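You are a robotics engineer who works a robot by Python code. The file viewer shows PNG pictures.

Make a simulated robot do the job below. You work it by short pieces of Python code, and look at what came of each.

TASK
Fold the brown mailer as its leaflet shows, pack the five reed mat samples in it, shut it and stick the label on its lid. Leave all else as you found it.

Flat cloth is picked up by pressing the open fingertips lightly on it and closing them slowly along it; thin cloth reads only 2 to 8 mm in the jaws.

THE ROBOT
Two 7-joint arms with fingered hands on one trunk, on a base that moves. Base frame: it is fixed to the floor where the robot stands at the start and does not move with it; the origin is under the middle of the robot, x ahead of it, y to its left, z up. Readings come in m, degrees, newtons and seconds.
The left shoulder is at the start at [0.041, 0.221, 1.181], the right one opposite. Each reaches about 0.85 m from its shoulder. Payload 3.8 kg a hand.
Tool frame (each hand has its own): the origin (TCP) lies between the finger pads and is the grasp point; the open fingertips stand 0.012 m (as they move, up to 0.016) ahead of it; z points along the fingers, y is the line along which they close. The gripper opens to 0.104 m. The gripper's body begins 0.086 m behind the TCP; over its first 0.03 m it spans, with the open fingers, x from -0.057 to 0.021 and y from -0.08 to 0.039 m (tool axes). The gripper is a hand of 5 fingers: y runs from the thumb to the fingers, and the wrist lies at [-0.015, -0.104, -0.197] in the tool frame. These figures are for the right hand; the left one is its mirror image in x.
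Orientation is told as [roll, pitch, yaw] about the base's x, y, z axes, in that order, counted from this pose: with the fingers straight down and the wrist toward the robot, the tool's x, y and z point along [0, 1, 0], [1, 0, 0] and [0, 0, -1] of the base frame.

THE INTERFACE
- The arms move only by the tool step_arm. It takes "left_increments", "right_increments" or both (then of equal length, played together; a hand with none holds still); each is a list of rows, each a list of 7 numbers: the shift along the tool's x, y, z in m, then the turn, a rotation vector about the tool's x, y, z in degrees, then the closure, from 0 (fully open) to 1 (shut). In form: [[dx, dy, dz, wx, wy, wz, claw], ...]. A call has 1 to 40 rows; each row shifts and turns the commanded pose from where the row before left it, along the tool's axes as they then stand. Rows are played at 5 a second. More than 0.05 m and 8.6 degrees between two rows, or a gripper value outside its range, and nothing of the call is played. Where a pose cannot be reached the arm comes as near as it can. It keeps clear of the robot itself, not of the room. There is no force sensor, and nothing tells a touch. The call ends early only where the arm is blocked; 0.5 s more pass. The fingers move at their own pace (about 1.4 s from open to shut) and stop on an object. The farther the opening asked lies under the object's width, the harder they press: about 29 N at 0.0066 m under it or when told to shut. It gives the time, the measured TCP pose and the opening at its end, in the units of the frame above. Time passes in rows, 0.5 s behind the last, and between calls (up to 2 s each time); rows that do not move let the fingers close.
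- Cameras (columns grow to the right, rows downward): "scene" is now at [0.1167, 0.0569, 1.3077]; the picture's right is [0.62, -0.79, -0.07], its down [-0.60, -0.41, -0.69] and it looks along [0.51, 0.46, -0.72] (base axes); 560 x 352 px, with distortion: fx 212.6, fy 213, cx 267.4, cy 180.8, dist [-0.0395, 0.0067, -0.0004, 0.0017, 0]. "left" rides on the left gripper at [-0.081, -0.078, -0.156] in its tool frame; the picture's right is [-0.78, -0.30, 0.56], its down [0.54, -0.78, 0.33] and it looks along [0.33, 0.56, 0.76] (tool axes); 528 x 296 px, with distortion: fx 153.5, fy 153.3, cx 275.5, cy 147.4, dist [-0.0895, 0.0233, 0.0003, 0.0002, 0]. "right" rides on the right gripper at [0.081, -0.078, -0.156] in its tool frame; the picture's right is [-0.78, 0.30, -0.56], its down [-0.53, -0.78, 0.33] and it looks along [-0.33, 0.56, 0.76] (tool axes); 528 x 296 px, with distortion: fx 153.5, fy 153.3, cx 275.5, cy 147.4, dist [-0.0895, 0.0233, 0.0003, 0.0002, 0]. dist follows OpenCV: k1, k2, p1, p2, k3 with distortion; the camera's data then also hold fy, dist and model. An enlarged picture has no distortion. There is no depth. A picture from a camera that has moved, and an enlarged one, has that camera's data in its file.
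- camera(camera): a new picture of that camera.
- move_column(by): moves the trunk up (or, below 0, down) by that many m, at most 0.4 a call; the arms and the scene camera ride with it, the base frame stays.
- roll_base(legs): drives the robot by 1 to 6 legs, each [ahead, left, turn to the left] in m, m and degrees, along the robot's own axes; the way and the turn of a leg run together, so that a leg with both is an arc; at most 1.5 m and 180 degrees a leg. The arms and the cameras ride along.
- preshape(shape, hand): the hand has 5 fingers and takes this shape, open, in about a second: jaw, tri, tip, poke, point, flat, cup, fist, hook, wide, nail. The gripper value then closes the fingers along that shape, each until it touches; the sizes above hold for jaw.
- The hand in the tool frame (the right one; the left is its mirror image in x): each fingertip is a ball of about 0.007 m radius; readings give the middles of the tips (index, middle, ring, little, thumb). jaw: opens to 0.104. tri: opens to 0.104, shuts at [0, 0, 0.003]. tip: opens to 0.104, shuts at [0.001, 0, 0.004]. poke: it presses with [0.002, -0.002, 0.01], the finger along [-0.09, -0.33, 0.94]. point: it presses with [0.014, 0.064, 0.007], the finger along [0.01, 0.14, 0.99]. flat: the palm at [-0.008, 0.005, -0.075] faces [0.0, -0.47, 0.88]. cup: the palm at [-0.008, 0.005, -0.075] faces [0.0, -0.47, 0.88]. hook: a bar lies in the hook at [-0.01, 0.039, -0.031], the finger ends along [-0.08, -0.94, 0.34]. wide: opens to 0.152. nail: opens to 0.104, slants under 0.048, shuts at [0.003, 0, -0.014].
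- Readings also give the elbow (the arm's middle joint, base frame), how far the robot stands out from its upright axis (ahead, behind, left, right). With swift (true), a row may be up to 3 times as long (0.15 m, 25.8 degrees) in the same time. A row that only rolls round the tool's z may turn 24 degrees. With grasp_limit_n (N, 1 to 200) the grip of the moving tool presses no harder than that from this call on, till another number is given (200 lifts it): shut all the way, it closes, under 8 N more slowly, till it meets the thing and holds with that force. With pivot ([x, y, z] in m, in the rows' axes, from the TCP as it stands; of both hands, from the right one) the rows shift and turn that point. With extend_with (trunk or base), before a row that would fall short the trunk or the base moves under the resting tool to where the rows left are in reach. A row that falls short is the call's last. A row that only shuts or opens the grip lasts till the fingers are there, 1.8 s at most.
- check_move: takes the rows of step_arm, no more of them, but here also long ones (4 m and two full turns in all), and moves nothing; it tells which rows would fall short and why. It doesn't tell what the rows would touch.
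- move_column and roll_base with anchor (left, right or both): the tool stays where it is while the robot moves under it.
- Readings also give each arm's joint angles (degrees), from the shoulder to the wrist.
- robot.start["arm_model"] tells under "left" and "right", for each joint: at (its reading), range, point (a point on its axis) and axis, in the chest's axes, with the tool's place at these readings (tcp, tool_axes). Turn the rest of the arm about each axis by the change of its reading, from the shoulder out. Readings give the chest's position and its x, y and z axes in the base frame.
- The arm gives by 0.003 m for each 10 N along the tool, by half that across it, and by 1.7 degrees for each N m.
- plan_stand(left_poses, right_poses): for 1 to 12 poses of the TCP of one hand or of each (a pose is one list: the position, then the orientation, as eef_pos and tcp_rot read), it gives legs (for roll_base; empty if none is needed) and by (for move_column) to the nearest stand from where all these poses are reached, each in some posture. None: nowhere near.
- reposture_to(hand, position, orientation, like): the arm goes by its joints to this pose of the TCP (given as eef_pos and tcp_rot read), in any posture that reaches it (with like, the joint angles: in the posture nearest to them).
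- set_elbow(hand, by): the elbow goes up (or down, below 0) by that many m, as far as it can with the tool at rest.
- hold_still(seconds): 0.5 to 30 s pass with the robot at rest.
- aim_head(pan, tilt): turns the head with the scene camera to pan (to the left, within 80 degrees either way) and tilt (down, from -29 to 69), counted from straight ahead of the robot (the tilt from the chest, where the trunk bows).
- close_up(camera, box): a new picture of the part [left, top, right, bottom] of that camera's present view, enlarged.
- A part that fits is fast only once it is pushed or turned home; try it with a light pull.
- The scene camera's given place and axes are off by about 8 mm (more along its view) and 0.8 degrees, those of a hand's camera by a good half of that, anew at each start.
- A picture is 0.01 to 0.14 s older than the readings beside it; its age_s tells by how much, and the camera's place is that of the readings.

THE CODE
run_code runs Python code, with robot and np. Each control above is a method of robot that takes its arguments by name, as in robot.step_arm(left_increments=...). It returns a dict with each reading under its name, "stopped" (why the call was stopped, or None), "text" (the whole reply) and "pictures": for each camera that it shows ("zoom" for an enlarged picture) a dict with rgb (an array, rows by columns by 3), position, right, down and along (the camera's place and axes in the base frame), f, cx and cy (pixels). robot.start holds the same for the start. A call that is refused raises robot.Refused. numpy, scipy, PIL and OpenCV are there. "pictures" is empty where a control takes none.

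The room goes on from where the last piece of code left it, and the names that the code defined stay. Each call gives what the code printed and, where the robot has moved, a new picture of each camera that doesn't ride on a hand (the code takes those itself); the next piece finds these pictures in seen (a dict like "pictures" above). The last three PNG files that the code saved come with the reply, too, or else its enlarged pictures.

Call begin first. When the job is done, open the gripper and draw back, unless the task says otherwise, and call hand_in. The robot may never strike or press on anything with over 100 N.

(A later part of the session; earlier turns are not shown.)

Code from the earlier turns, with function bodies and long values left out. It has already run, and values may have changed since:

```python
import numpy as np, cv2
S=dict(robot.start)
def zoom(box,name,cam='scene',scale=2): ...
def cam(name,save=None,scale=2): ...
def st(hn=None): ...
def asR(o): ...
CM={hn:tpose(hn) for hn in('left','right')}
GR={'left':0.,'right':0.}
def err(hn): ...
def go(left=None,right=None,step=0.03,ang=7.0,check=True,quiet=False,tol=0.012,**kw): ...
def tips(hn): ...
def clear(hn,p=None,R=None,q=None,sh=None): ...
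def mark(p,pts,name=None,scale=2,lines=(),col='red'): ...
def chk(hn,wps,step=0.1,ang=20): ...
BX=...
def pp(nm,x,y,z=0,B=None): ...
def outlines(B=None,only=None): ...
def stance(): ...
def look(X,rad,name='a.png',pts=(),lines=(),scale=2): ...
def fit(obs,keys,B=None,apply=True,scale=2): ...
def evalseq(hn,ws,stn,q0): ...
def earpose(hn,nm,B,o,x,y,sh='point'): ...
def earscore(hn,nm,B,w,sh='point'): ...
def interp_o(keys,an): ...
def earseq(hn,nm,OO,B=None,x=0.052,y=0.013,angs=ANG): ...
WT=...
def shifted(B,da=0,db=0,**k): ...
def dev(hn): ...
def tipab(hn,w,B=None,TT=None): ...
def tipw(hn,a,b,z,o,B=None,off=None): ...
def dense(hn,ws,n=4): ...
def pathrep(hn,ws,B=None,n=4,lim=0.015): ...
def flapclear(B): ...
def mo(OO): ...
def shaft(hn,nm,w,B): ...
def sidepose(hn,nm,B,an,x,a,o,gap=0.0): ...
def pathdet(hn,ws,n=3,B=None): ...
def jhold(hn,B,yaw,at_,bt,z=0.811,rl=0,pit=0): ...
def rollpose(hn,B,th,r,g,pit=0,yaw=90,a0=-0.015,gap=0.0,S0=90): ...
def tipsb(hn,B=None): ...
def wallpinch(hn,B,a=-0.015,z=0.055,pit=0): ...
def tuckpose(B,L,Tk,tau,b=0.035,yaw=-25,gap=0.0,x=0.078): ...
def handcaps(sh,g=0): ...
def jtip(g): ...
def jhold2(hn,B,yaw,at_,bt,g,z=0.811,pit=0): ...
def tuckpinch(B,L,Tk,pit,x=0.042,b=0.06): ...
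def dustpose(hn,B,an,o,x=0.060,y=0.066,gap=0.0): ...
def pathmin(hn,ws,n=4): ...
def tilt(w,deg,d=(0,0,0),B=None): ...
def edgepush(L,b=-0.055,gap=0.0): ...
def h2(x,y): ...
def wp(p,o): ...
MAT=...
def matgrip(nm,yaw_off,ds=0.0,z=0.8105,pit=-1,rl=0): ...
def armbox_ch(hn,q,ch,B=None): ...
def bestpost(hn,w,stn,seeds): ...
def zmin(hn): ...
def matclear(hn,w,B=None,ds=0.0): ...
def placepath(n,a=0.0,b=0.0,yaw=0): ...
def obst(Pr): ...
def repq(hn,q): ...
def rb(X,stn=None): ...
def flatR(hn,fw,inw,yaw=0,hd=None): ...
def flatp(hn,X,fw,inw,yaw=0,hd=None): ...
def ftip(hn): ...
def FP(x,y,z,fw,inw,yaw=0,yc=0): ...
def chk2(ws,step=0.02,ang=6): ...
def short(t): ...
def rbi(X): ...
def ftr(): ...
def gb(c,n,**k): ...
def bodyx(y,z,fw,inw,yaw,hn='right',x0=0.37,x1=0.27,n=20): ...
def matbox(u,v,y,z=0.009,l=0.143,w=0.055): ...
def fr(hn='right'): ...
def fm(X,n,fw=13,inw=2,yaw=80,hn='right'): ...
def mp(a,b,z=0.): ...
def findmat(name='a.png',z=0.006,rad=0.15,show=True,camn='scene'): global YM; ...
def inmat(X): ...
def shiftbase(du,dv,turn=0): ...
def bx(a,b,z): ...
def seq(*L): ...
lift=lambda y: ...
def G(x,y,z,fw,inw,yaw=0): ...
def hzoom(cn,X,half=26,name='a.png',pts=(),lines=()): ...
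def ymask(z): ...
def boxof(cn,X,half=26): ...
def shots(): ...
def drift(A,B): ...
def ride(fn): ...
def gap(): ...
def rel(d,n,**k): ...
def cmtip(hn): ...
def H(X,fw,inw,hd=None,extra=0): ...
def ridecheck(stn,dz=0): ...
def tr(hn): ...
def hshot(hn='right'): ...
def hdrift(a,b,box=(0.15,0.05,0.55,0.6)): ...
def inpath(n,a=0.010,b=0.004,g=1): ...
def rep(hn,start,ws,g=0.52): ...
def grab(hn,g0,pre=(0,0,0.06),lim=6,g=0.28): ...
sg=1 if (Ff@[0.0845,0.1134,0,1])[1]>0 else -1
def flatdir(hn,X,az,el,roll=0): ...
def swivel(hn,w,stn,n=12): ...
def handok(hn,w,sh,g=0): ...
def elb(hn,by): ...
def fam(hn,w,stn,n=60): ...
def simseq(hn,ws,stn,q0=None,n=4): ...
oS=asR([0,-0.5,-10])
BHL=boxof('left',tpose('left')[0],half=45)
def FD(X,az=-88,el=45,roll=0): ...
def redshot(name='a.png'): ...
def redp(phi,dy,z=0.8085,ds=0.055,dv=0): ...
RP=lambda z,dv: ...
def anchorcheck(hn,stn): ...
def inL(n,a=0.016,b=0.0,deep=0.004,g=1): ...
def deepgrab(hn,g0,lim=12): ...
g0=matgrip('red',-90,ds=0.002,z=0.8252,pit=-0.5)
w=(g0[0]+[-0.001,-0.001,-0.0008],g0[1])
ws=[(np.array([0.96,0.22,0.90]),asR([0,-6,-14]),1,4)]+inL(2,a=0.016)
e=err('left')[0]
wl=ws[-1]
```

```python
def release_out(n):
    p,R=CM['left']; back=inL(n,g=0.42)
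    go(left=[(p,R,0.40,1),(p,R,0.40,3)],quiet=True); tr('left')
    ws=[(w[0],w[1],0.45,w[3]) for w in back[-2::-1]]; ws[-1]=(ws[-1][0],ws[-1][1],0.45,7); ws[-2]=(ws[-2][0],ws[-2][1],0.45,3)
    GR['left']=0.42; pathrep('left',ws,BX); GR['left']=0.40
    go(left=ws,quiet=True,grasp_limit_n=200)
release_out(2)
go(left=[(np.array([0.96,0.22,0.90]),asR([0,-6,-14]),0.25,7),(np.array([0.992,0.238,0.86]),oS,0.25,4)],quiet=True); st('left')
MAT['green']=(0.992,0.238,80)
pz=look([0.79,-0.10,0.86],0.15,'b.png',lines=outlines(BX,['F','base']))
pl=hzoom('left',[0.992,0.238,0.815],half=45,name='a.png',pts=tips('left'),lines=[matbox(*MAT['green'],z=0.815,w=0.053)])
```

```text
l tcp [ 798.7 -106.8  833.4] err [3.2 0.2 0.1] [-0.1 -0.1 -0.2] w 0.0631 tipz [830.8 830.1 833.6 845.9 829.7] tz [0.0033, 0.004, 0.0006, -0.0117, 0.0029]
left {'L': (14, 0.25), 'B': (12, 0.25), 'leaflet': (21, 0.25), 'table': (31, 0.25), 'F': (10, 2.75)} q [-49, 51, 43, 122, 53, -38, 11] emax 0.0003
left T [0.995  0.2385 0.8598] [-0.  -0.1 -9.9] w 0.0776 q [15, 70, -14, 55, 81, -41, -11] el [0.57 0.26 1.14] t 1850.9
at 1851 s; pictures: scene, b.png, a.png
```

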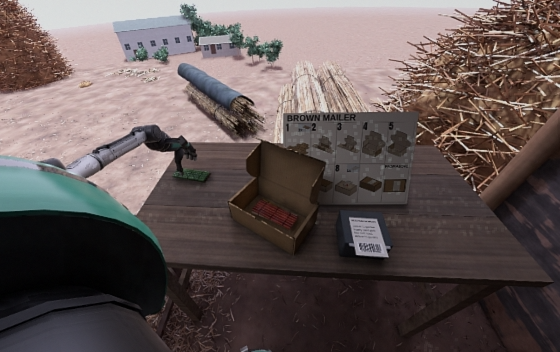

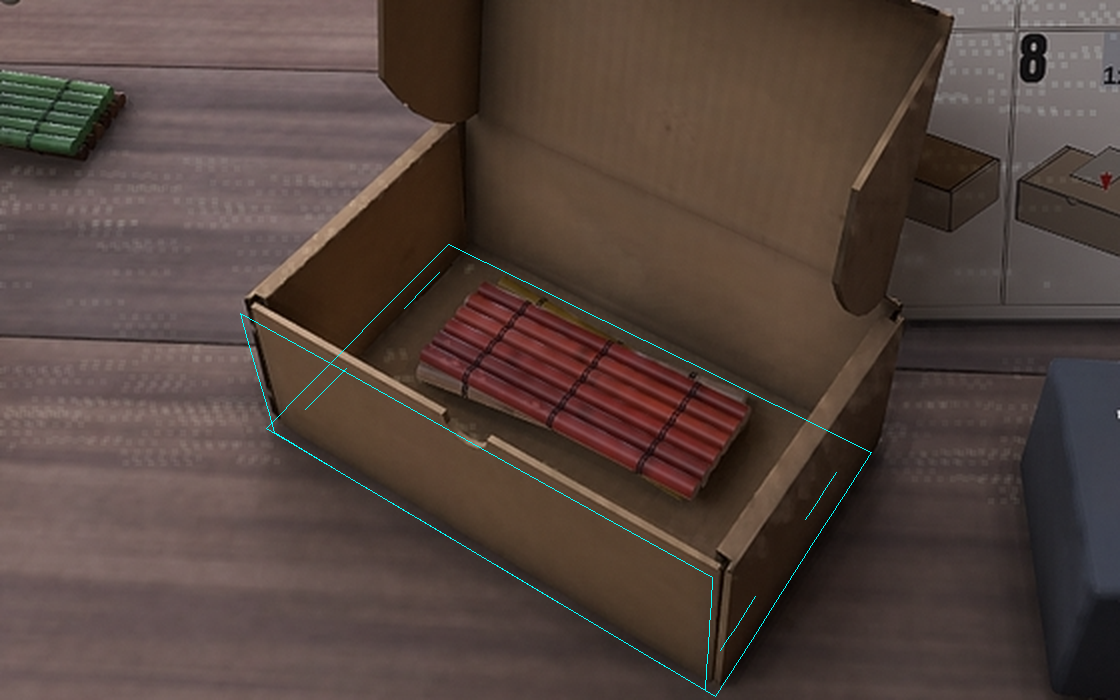

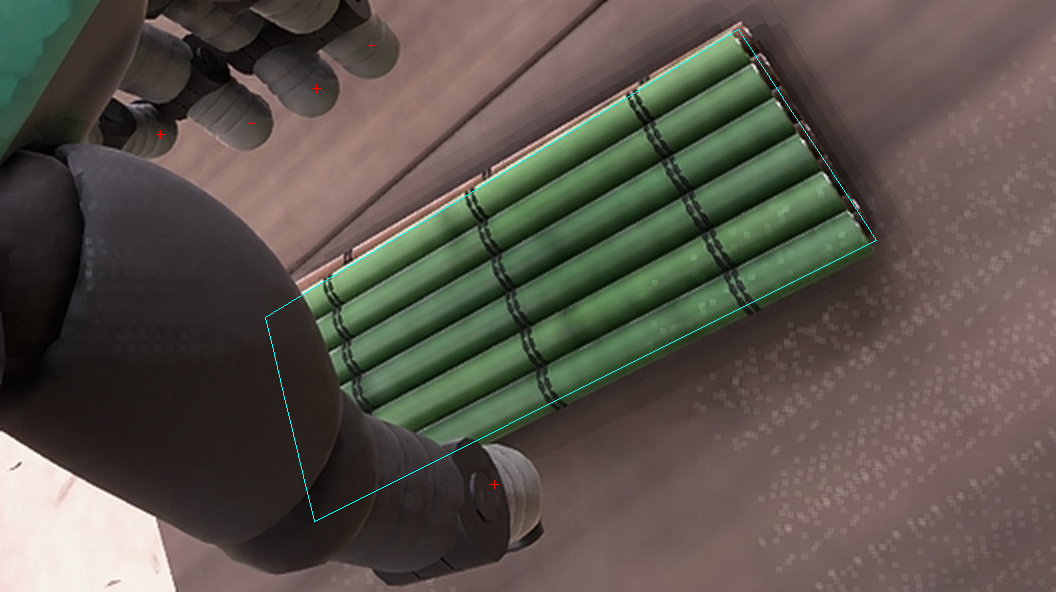

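```python
fit([(pz,'F',0.0845,sg*0.1134,253,305),(pz,'F',0.0845,-sg*0.1134,720,559),(pz,'F',0,sg*0.1134,281,423),(pz,'F',0,-sg*0.1134,713,678)],['u','v','yaw'])
MAT['green']=(0.995,0.238,80)
g0=matgrip('green',-90,ds=0.002,z=0.8168,pit=-0.5)
deepgrab('left',g0,lim=8)
mark(zoom(BHL,None,cam='left'),[],'a.png'); pz2=look([0.994,0.235,0.835],0.09,'b.png')
```

```text
{'u': 0.7912, 'v': -0.1019, 'yaw': -30.5087} rms px 2.0
  l tcp [994.  239.9 816.2] err [ 1.4  0.8 -0.4] [0.2 0.3 0.1] w 0.0776 tipz [812.2 812.5 816.1 830.6 812.5] tz [0.0042, 0.0039, 0.0003, -0.0142, 0.0035]
  l tcp [994.1 239.7 816.4] err [ 1.5  0.6 -0.2] [0.1 0.3 0.1] w 0.0476 tipz [812.  812.2 817.  828.9 812.7] tz [0.0045, 0.0043, -0.0005, -0.0124, 0.0036]
  l tcp [996.9 239.4 846. ] err [ 4.2  0.3 -0.6] [0.2 0.3 0.1] w 0.0477 tipz [841.6 841.8 846.7 858.6 842.3] tz [0.0045, 0.0043, -0.0005, -0.0124, 0.0036]
[[-0.0063, 0.0301, 0.0045], [0.0109, 0.0318, 0.0043], [0.0274, 0.0306, -0.0005], [0.0428, 0.0287, -0.0124], [-0.0005, -0.034, 0.0036]]
at 1857 s; pictures: scene, a.png, b.png
```

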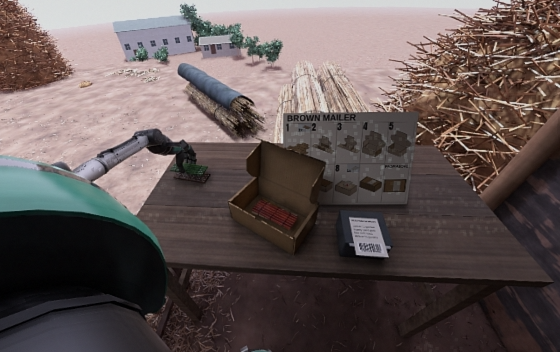

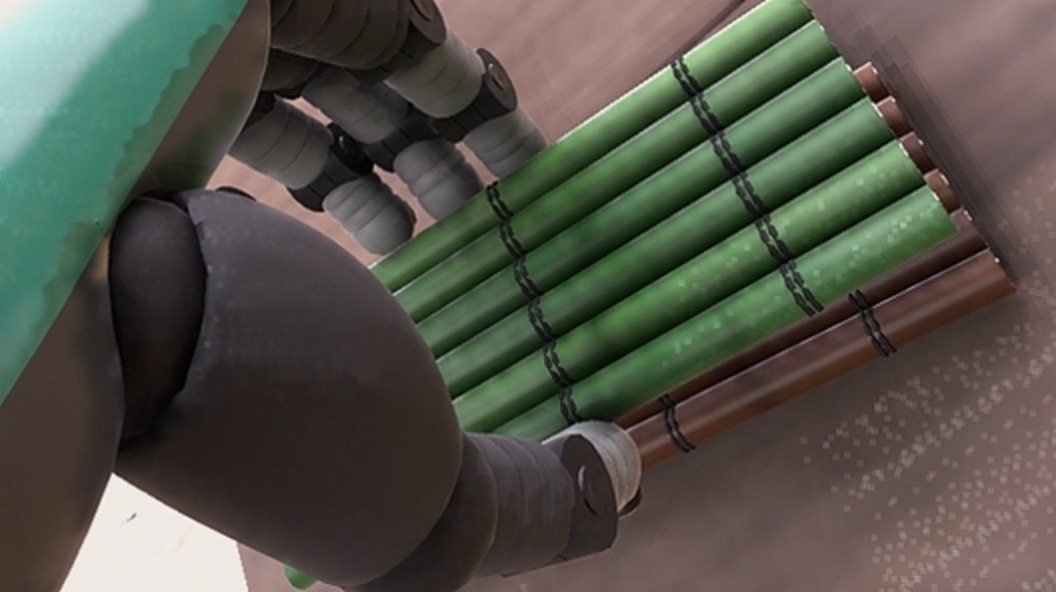

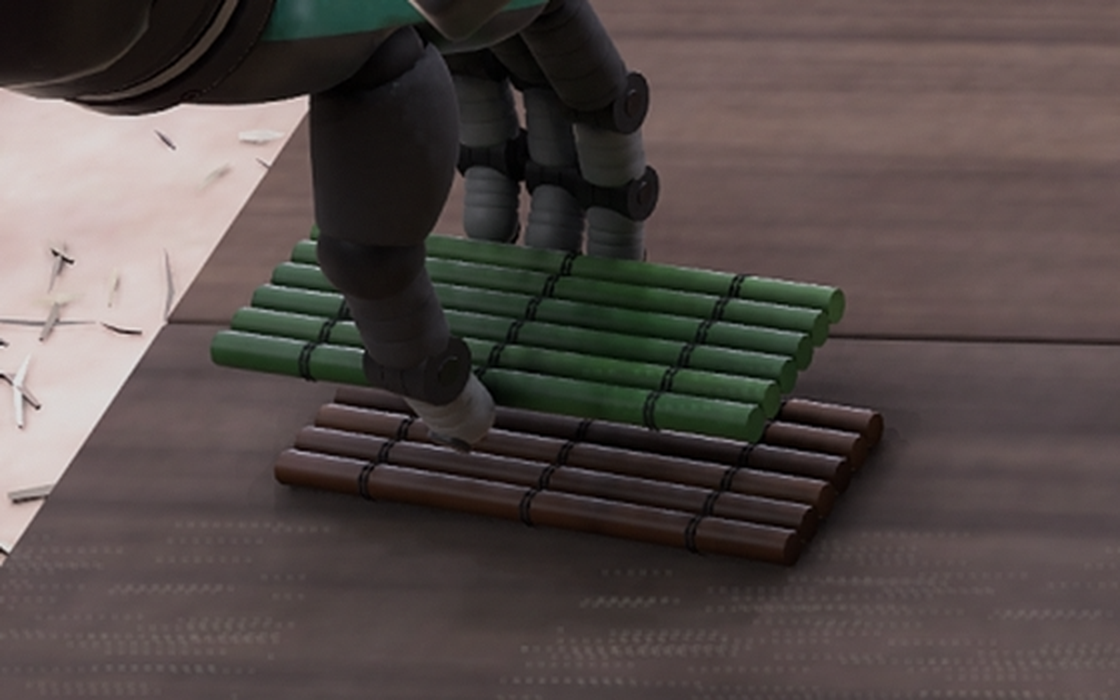

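```python
def inL(n,a=0.010,b=0.0,deep=0.004,g=1):
    y=BX['yaw']; zt=0.001+n*0.008+0.0122+(deep-0.004)
    return [(pp('base',-0.056,0.17,0.120),asR([0,-14,y+4]),g,8),(pp('base',-0.052,b+0.03,0.118),asR([0,-14,y+2]),g,7),(pp('base',-0.035,b,0.116),asR([0,-12,y]),g,3),(pp('base',-0.014,b,0.108),asR([0,-9,y]),g,3),(pp('base',a-0.005,b,max(0.075,zt+0.02)),asR([0,-4,y]),g,4),(pp('base',a,b,zt),asR([0,-1,y]),g,5)]
ws=[(np.array([0.96,0.22,0.90]),asR([0,-6,-14]),1,4)]+inL(3)
go(left=ws[:-1],quiet=True); e=err('left')[0]; tr('left')
wl=ws[-1]; go(left=[(wl[0]-e+[0,0,0.001],wl[1],1,4)],quiet=True); tr('left')
mark(zoom(BHL,None,cam='left'),[],'a.png'); pz=look([0.79,-0.10,0.86],0.15,'b.png',lines=outlines(BX,['F','base']))
```

```text
l tcp [ 797.8 -105.2  878.5] err [ 2.3 -0.7 -0.5] [0.1 0.  0. ] w 0.0481 tipz [876.1 876.4 881.1 892.9 872.6] tz [0.0045, 0.0043, -0.0005, -0.0124, 0.0036]
  l tcp [ 801.  -107.   842.9] err [ 3.5 -0.7  0.2] [0.3 0.1 0.1] w 0.0481 tipz [838.8 839.1 843.9 855.8 838.8] tz [0.0045, 0.0043, -0.0005, -0.0124, 0.0036]
at 1866 s; pictures: scene, a.png, b.png
```

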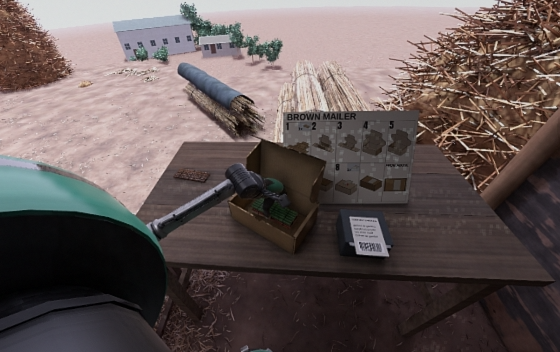

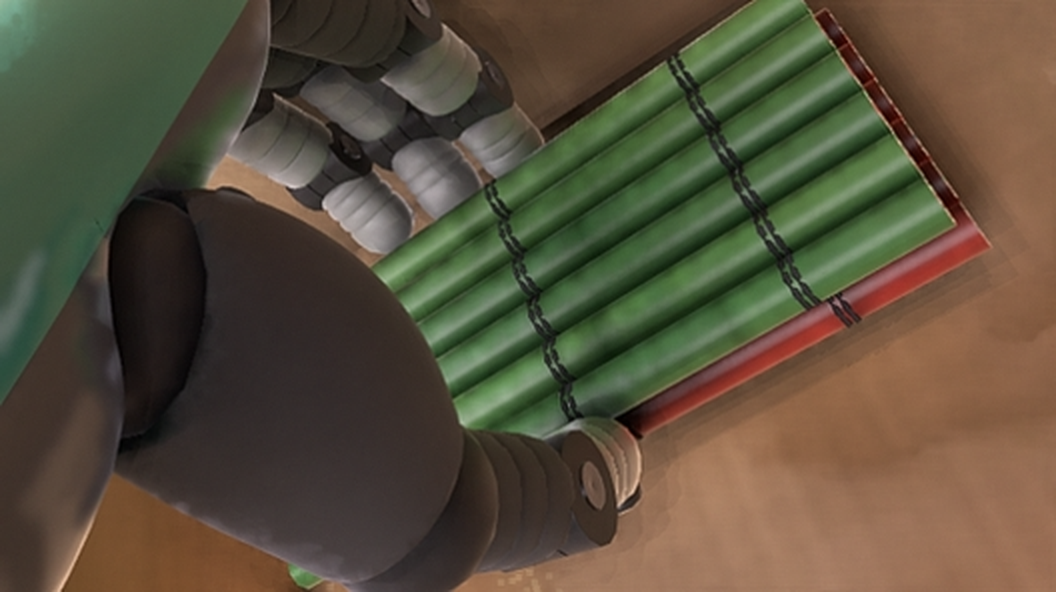

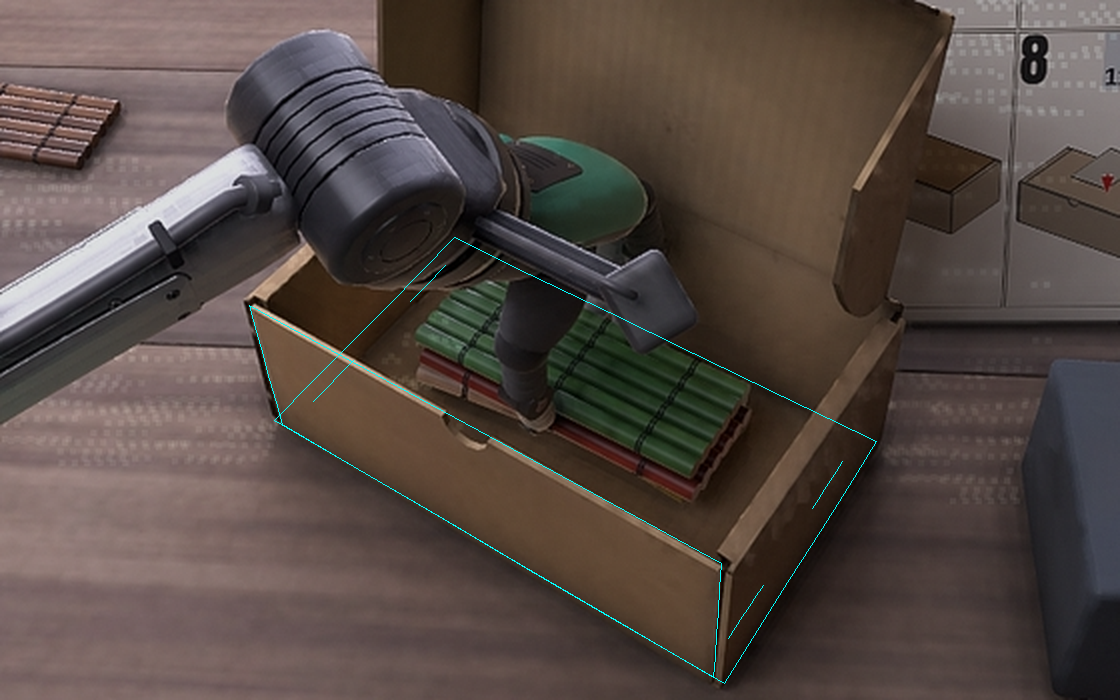

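```python
p,R=CM['left']; go(left=[(p+[-0.002,0.001,-0.002],R,1,1)],quiet=True)
def release_out(n,g=0.42):
    p,R=CM['left']; back=inL(n,g=0.42)
    go(left=[(p,R,g,1),(p,R,g,3)],quiet=True); tr('left')
    ws=[(w[0],w[1],g,w[3]) for w in back[-2::-1]]; ws[-1]=(ws[-1][0],ws[-1][1],g,7); ws[-2]=(ws[-2][0],ws[-2][1],g,3)
    go(left=ws,quiet=True,grasp_limit_n=200)
release_out(3)
go(left=[(np.array([0.96,0.22,0.90]),asR([0,-6,-14]),0.25,7),(np.array([0.993,0.234,0.85]),oS,0.25,4)],quiet=True); st('left')
MAT['brown']=(0.993,0.234,80)
pz=look([0.79,-0.10,0.86],0.15,'b.png',lines=outlines(BX,['F','base']))
pl=hzoom('left',[0.992,0.238,0.808],half=45,name='a.png',pts=tips('left'),lines=[matbox(*MAT['brown'],z=0.807,w=0.053)])
```

```text
l tcp [ 800.3 -104.9  840.4] err [ 4.8  0.4 -0.3] [0.3 0.1 0.1] w 0.0609 tipz [837.4 836.2 841.  852.9 836.8] tz [0.0035, 0.0047, 0.0, -0.0118, 0.0031]
left T [0.9954 0.2342 0.8489] [ -0.   -0.4 -10.2] w 0.0794 q [14, 65, -6, 54, 74, -44, -13] el [0.57 0.25 1.11] t 1875.7
at 1876 s; pictures: scene, b.png, a.png
```

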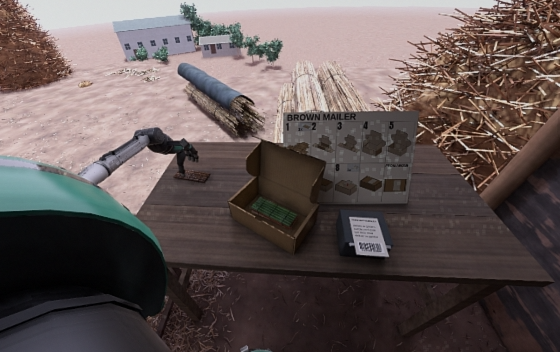

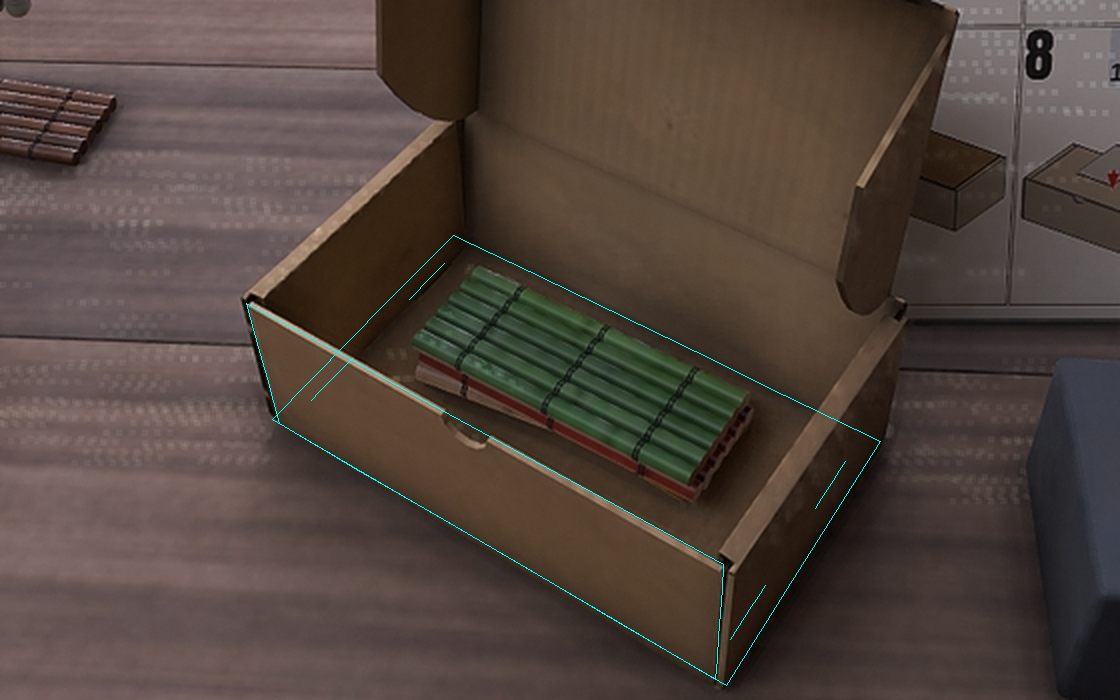

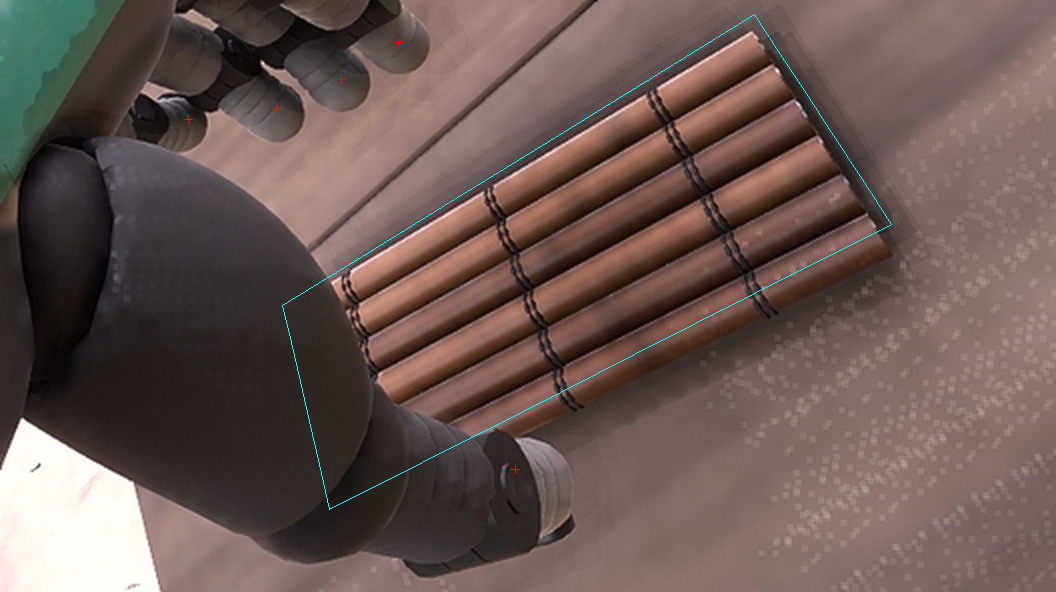

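```python
MAT['brown']=(0.987,0.238,80)
g0=matgrip('brown',-90,ds=0.001,z=0.8108,pit=-0.5)
grab('left',g0,pre=(0,0,0.03),lim=8)
y=BX['yaw']; SB=pp('base',-0.05,0.222,0.0085); oB=asR([0,-0.5,y+2]); print(SB)
go(left=[(g0[0]+[0,0,0.012],g0[1],1,2),(SB+[0,0,0.011],oB,1,9),(SB+[0,0,0.001],oB,1,2)],quiet=True); tr('left'); fy=S['left_fingertips']; print(fy)
yo=(fy[0][1]+fy[1][1])/4+fy[4][1]/2
go(left=[(SB+[0,0,0.001],oB,0.28,1),(SB+[0,0,0.001],oB,0.28,3),(SB+[0,0,0.03],oB,0.28,3)],quiet=True)
c=SB+oB@[0,yo,0]; MAT['brown']=(c[0]+0.002,c[1],y+92)
pl=hzoom('left',c,half=45,name='a.png',pts=tips('left'),lines=[matbox(*MAT['brown'],z=0.807,w=0.053)])
ws=[(SB+[0,0,0.03],oB,1,2),(pp('base',-0.056,0.205,0.112),asR([0,-10,y+2]),1,3),(pp('base',-0.052,0.04,0.116),asR([0,-13,y+1]),1,5),(pp('base',-0.033,0.0,0.114),asR([0,-11,y]),1,2),(pp('base',-0.014,0,0.105),asR([0,-8,y]),1,2),(pp('base',0.004,0,0.075),asR([0,-4,y]),1,2),(pp('base',0.007,0,0.050),asR([0,-1,y]),1,2)]
rep('left',(SB,oB),ws,g=0.5); st('left')
```

```text
l tcp [990.5 240.  814.2] err [3.4 1.  0.4] [-0.  -0.  -0.2] w 0.0767 tipz [810.5 810.7 815.1 828.6 811. ] tz [0.0041, 0.0039, -0.0005, -0.014, 0.0028]
  l tcp [990.4 238.8 811.9] err [ 3.2 -0.2  1.6] [-0.  -0.  -0.2] w 0.0767 tipz [808.2 808.4 812.8 826.3 808.7] tz [0.0041, 0.0039, -0.0005, -0.014, 0.0028]
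  l tcp [990.2 240.3 812.1] err [3.  1.4 1.3] [-0.  -0.  -0.2] w 0.0497 tipz [808.  808.3 811.2 824.4 808.5] tz [0.0043, 0.0041, 0.0011, -0.0121, 0.0033]
[0.8608 0.1147 0.8125]
  l tcp [863.9 114.6 813.4] err [ 3.1 -0.1 -0.1] [ 0.1 -0.2  0.3] w 0.0468 tipz [809.7 809.2 813.  826.3 810.3] tz [0.004, 0.0045, 0.0008, -0.0125, 0.0027]
[[-0.0069, 0.0284, 0.004], [0.0106, 0.0287, 0.0045], [0.0266, 0.0257, 0.0008], [0.043, 0.0252, -0.0125], [0.0003, -0.0346, 0.0027]]
left {'table': (7, 0.25), 'F': (10, 3.5), 'leaflet': (27, 7.0)} q [1, 52, -13, 116, 29, -61, 33] emax 0.0003
  mat {'F': (12, 2.25), 'SL3': (17, 2.25)}
left T [0.8632 0.1148 0.8425] [  0.1  -0.6 -28.2] w 0.0756 q [-38, 67, 24, 98, 68, -36, 2] el [0.49 0.31 1.14] t 1887.0
at 1887 s; pictures: scene, a.png
```

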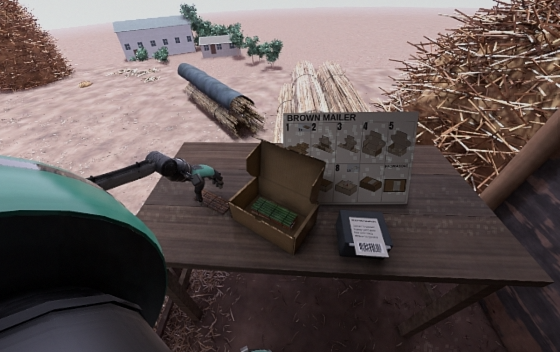

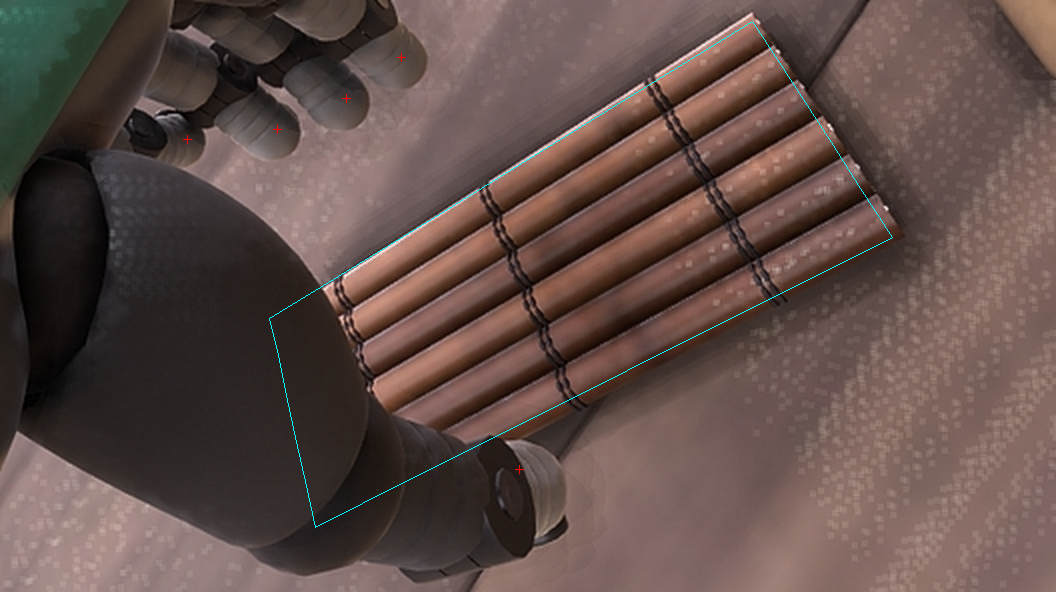

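```python
g0=matgrip('brown',-90,ds=-0.001,z=0.8102,pit=-0.5); g0=(g0[0]-[0.003,0,0],g0[1])
print(short(chk2({'left':[(*g0,0.28,2)]+ws})[1]))
grab('left',g0,pre=(0,0,0.025),lim=10)
go(left=[(w[0]-[0.003,0,0],*w[1:]) for w in ws],quiet=True); tr('left'); print(S['left_fingertips'])
mark(zoom(BHL,None,cam='left'),[],'a.png'); pz=look([0.79,-0.10,0.86],0.15,'b.png',lines=outlines(BX,['F','base']))
```

```text
every row is in reach
  l tcp [860.8 115.2 813. ] err [ 4.1 -0.1 -0.2] [ 0.  -0.1  0.3] w 0.0756 tipz [809.8 809.9 814.  827.7 809.4] tz [0.0037, 0.0036, -0.0005, -0.0141, 0.0031]
  l tcp [860.8 115.2 811. ] err [ 4.1 -0.1  1.3] [-0.  -0.2  0.3] w 0.0752 tipz [807.8 808.  812.1 825.8 807.4] tz [0.0037, 0.0036, -0.0005, -0.0141, 0.0031]
  l tcp [860.6 115.1 811.1] err [ 3.9 -0.2  0.9] [ 0.  -0.1  0.3] w 0.0505 tipz [806.9 806.8 811.6 823.8 807.3] tz [0.0045, 0.0046, -0.0002, -0.0123, 0.0034]
  l tcp [ 797.1 -106.3  857.7] err [ 2.8 -0.8  3.7] [ 0.1 -0.2 -0.5] w 0.042 tipz [854.7 853.6 857.6 870.1 854.3] tz [0.0034, 0.0046, 0.0006, -0.0118, 0.0027]
[[-0.0056, 0.0239, 0.0034], [0.0114, 0.0256, 0.0046], [0.0274, 0.0219, 0.0006], [0.043, 0.022, -0.0118], [0.0002, -0.0353, 0.0027]]
at 1895 s; pictures: scene, a.png, b.png
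```

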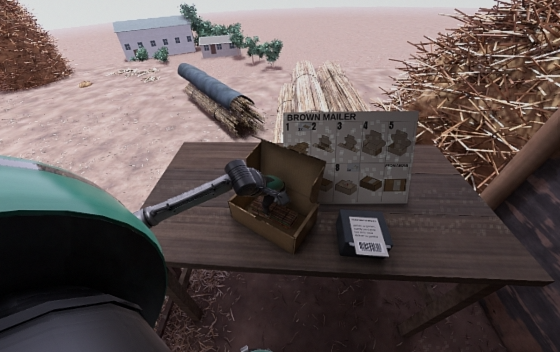

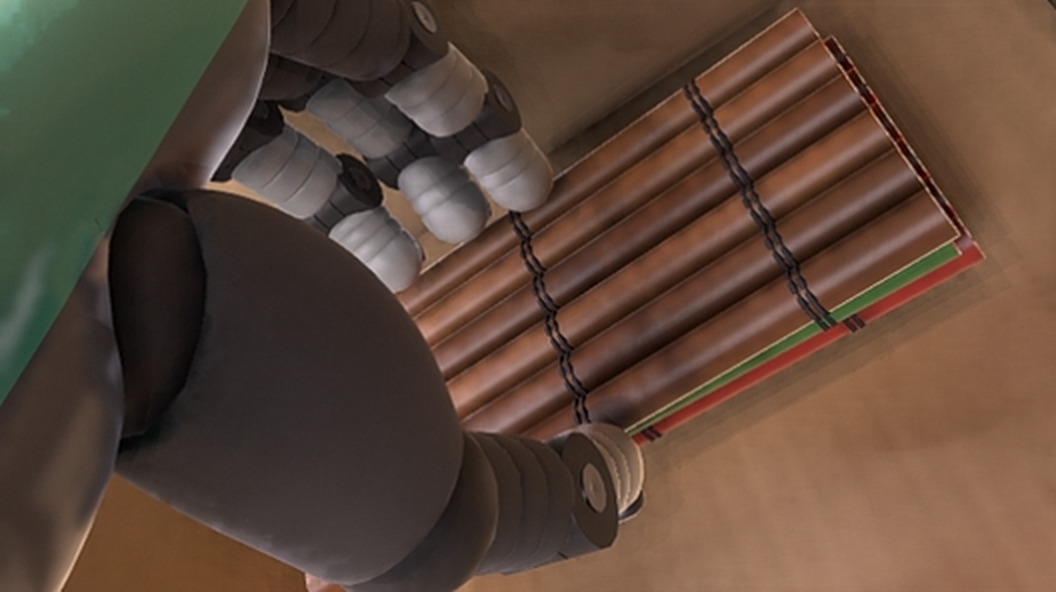

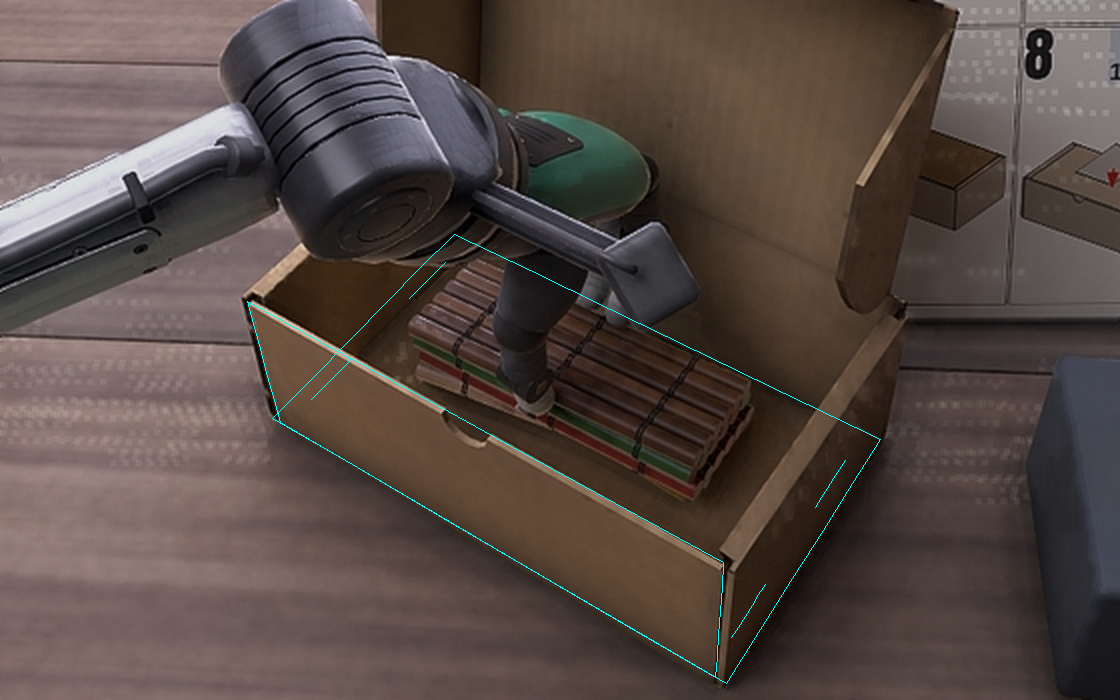

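```python
release_out(4,g=0.45)
go(left=[(np.array([0.90,0.17,0.96]),asR([0,-10,-20]),0.45,5)],quiet=True); st()
pz=look([0.80,-0.10,0.92],0.2,'a.png',lines=outlines(BX,['F','base','L','Tk','DL','DR']))
pz2=look([0.79,-0.10,0.85],0.12,'b.png')
```

```text
l tcp [ 796.9 -106.1  853.6] err [ 2.7 -0.7 -0.4] [ 0.2  0.2 -0.3] w 0.0574 tipz [849.5 850.6 853.8 866.5 850.1] tz [0.0045, 0.0035, 0.0003, -0.0124, 0.0031]
left T [0.9032 0.1705 0.9606] [ -0.1  -9.9 -20.1] w 0.0573 q [-42, 60, 49, 101, 70, -46, -1] el [0.46 0.31 1.13] t 1903.0
right T [ 0.4635 -0.5854  1.0588] [ -0.4 -15.  -15.9] w 0.0728 q [38, 110, -42, 140, 59, -29, 47] el [-0.   -0.56  1.31] t 1903.0
at 1903 s; pictures: scene, a.png, b.png
```

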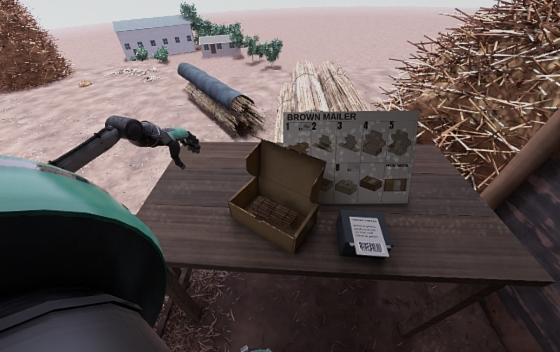

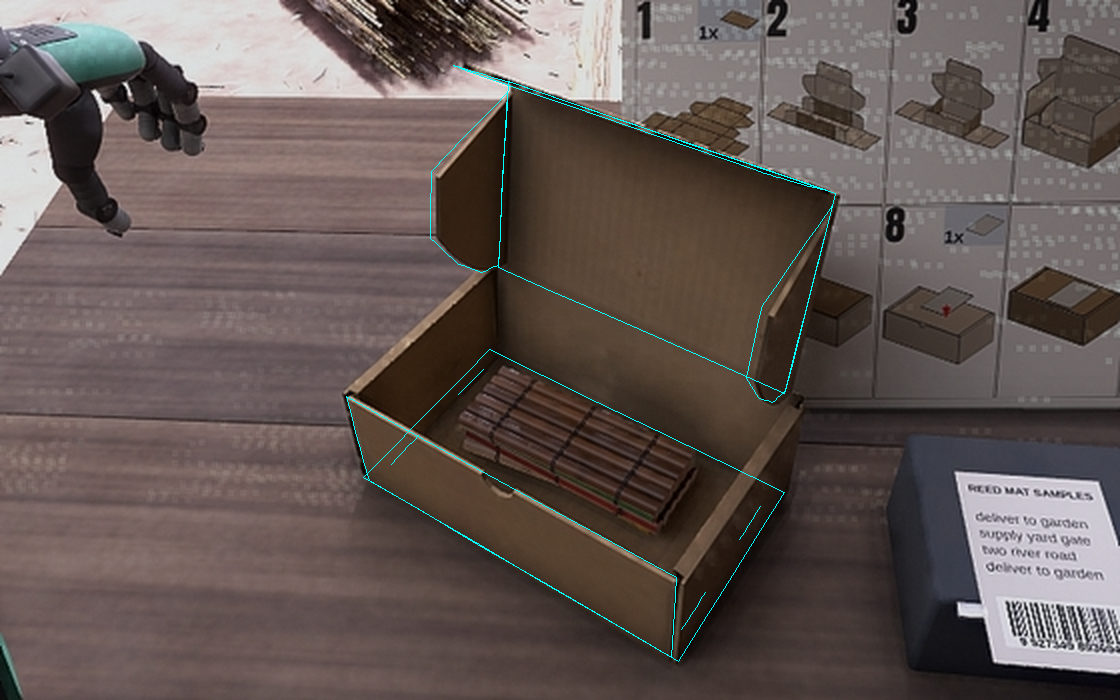

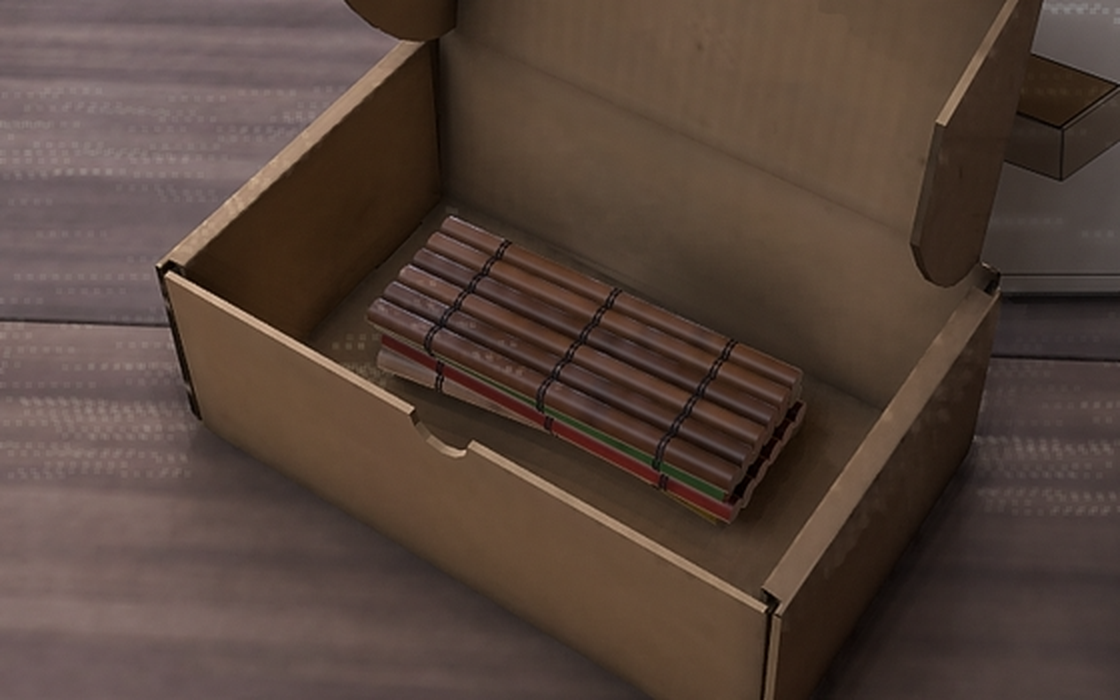

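```python
import inspect
p=cam('scene'); mark(p,[], 'a.png',2,outlines(only=['base','F','B','L','Tk','DL','DR']))
look(bx(0.04,0,0.93),0.2,'b.png')
p=cam('left'); mark(p,[], 'c.png',2)
st()
```

```text
left T [0.9032 0.1705 0.9606] [ -0.1  -9.9 -20.1] w 0.0573 q [-42, 60, 49, 101, 70, -46, -1] el [0.46 0.31 1.13] t 1903.0
right T [ 0.4635 -0.5854  1.0588] [ -0.4 -15.  -15.9] w 0.0728 q [38, 110, -42, 140, 59, -29, 47] el [-0.   -0.56  1.31] t 1903.0
at 1903 s; pictures: a.png, b.png, c.png
```

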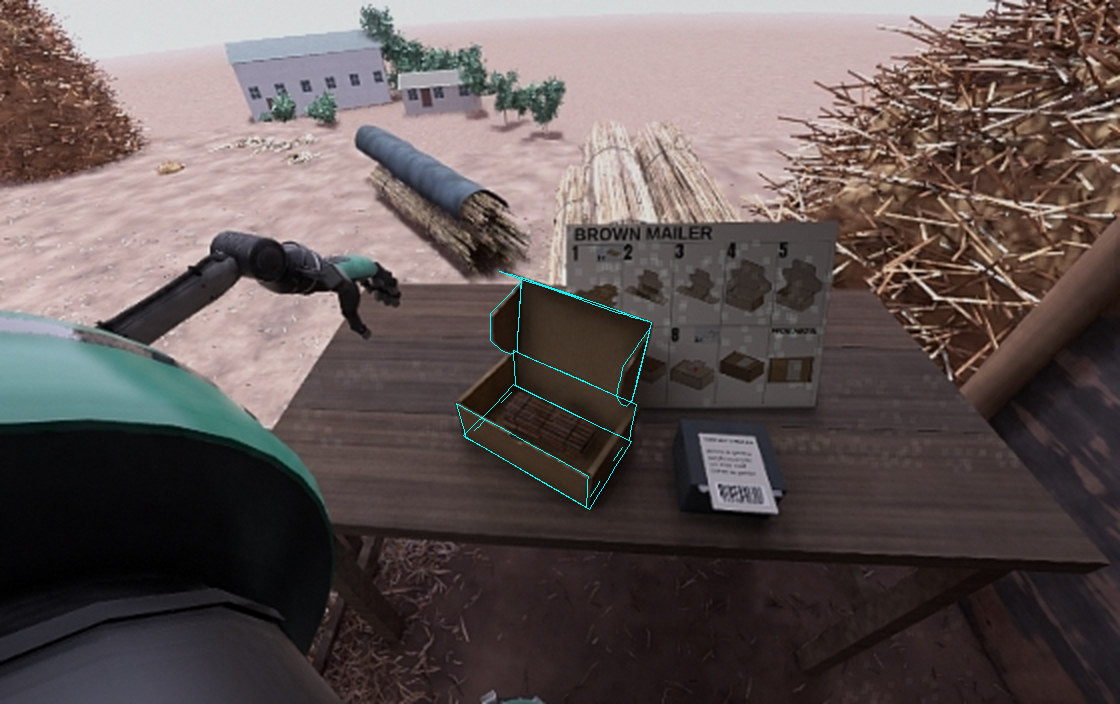

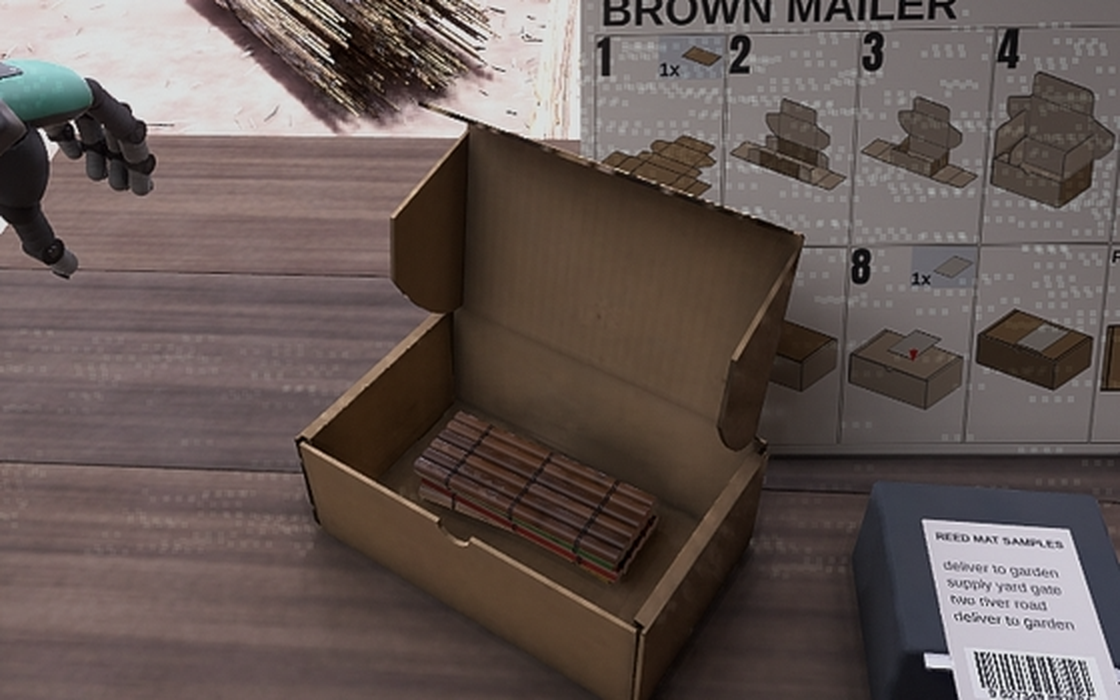

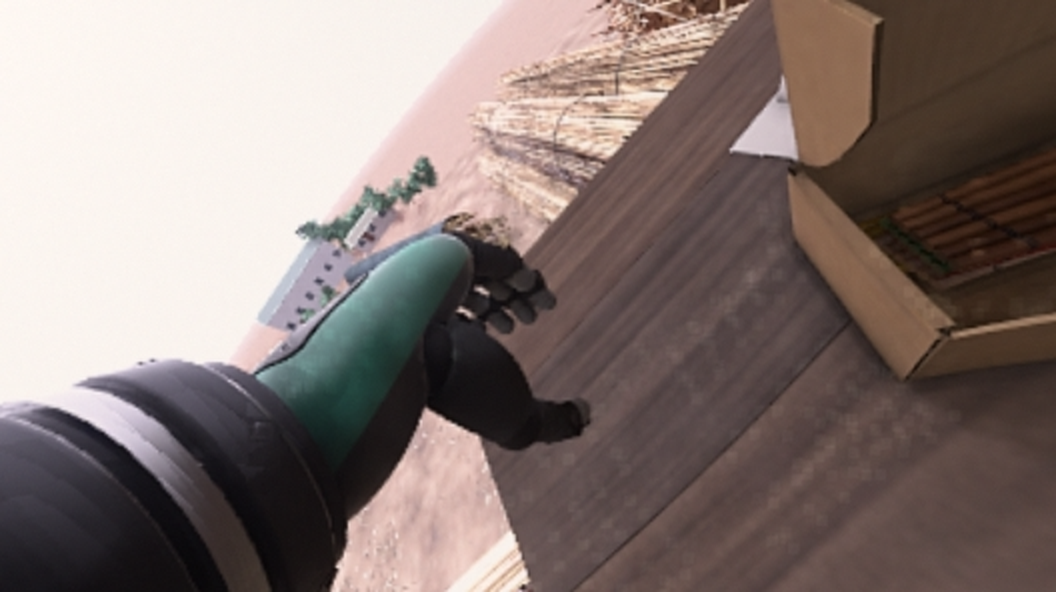

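```python
print(WT)
print([ (j['range']) for j in robot.start['arm_model']['left']['joints']] if 'joints' in robot.start['arm_model']['left'] else robot.start['arm_model']['left'].keys())
print(stance())
```

```text
[[ 0.0066  0.0827 -0.0139]
 [-0.0107  0.0826 -0.0132]
 [-0.0274  0.0826 -0.0169]
 [-0.0448  0.0757 -0.0354]
 [ 0.0009 -0.0845 -0.0152]]
dict_keys(['at', 'range', 'point', 'axis', 'slides', 'tcp', 'tool_axes'])
(np.float64(0.2560190253600905), np.float64(-0.12493337686010635), -31.1, 1.2354)
at 1903 s; pictures: none, as the robot has not moved
```

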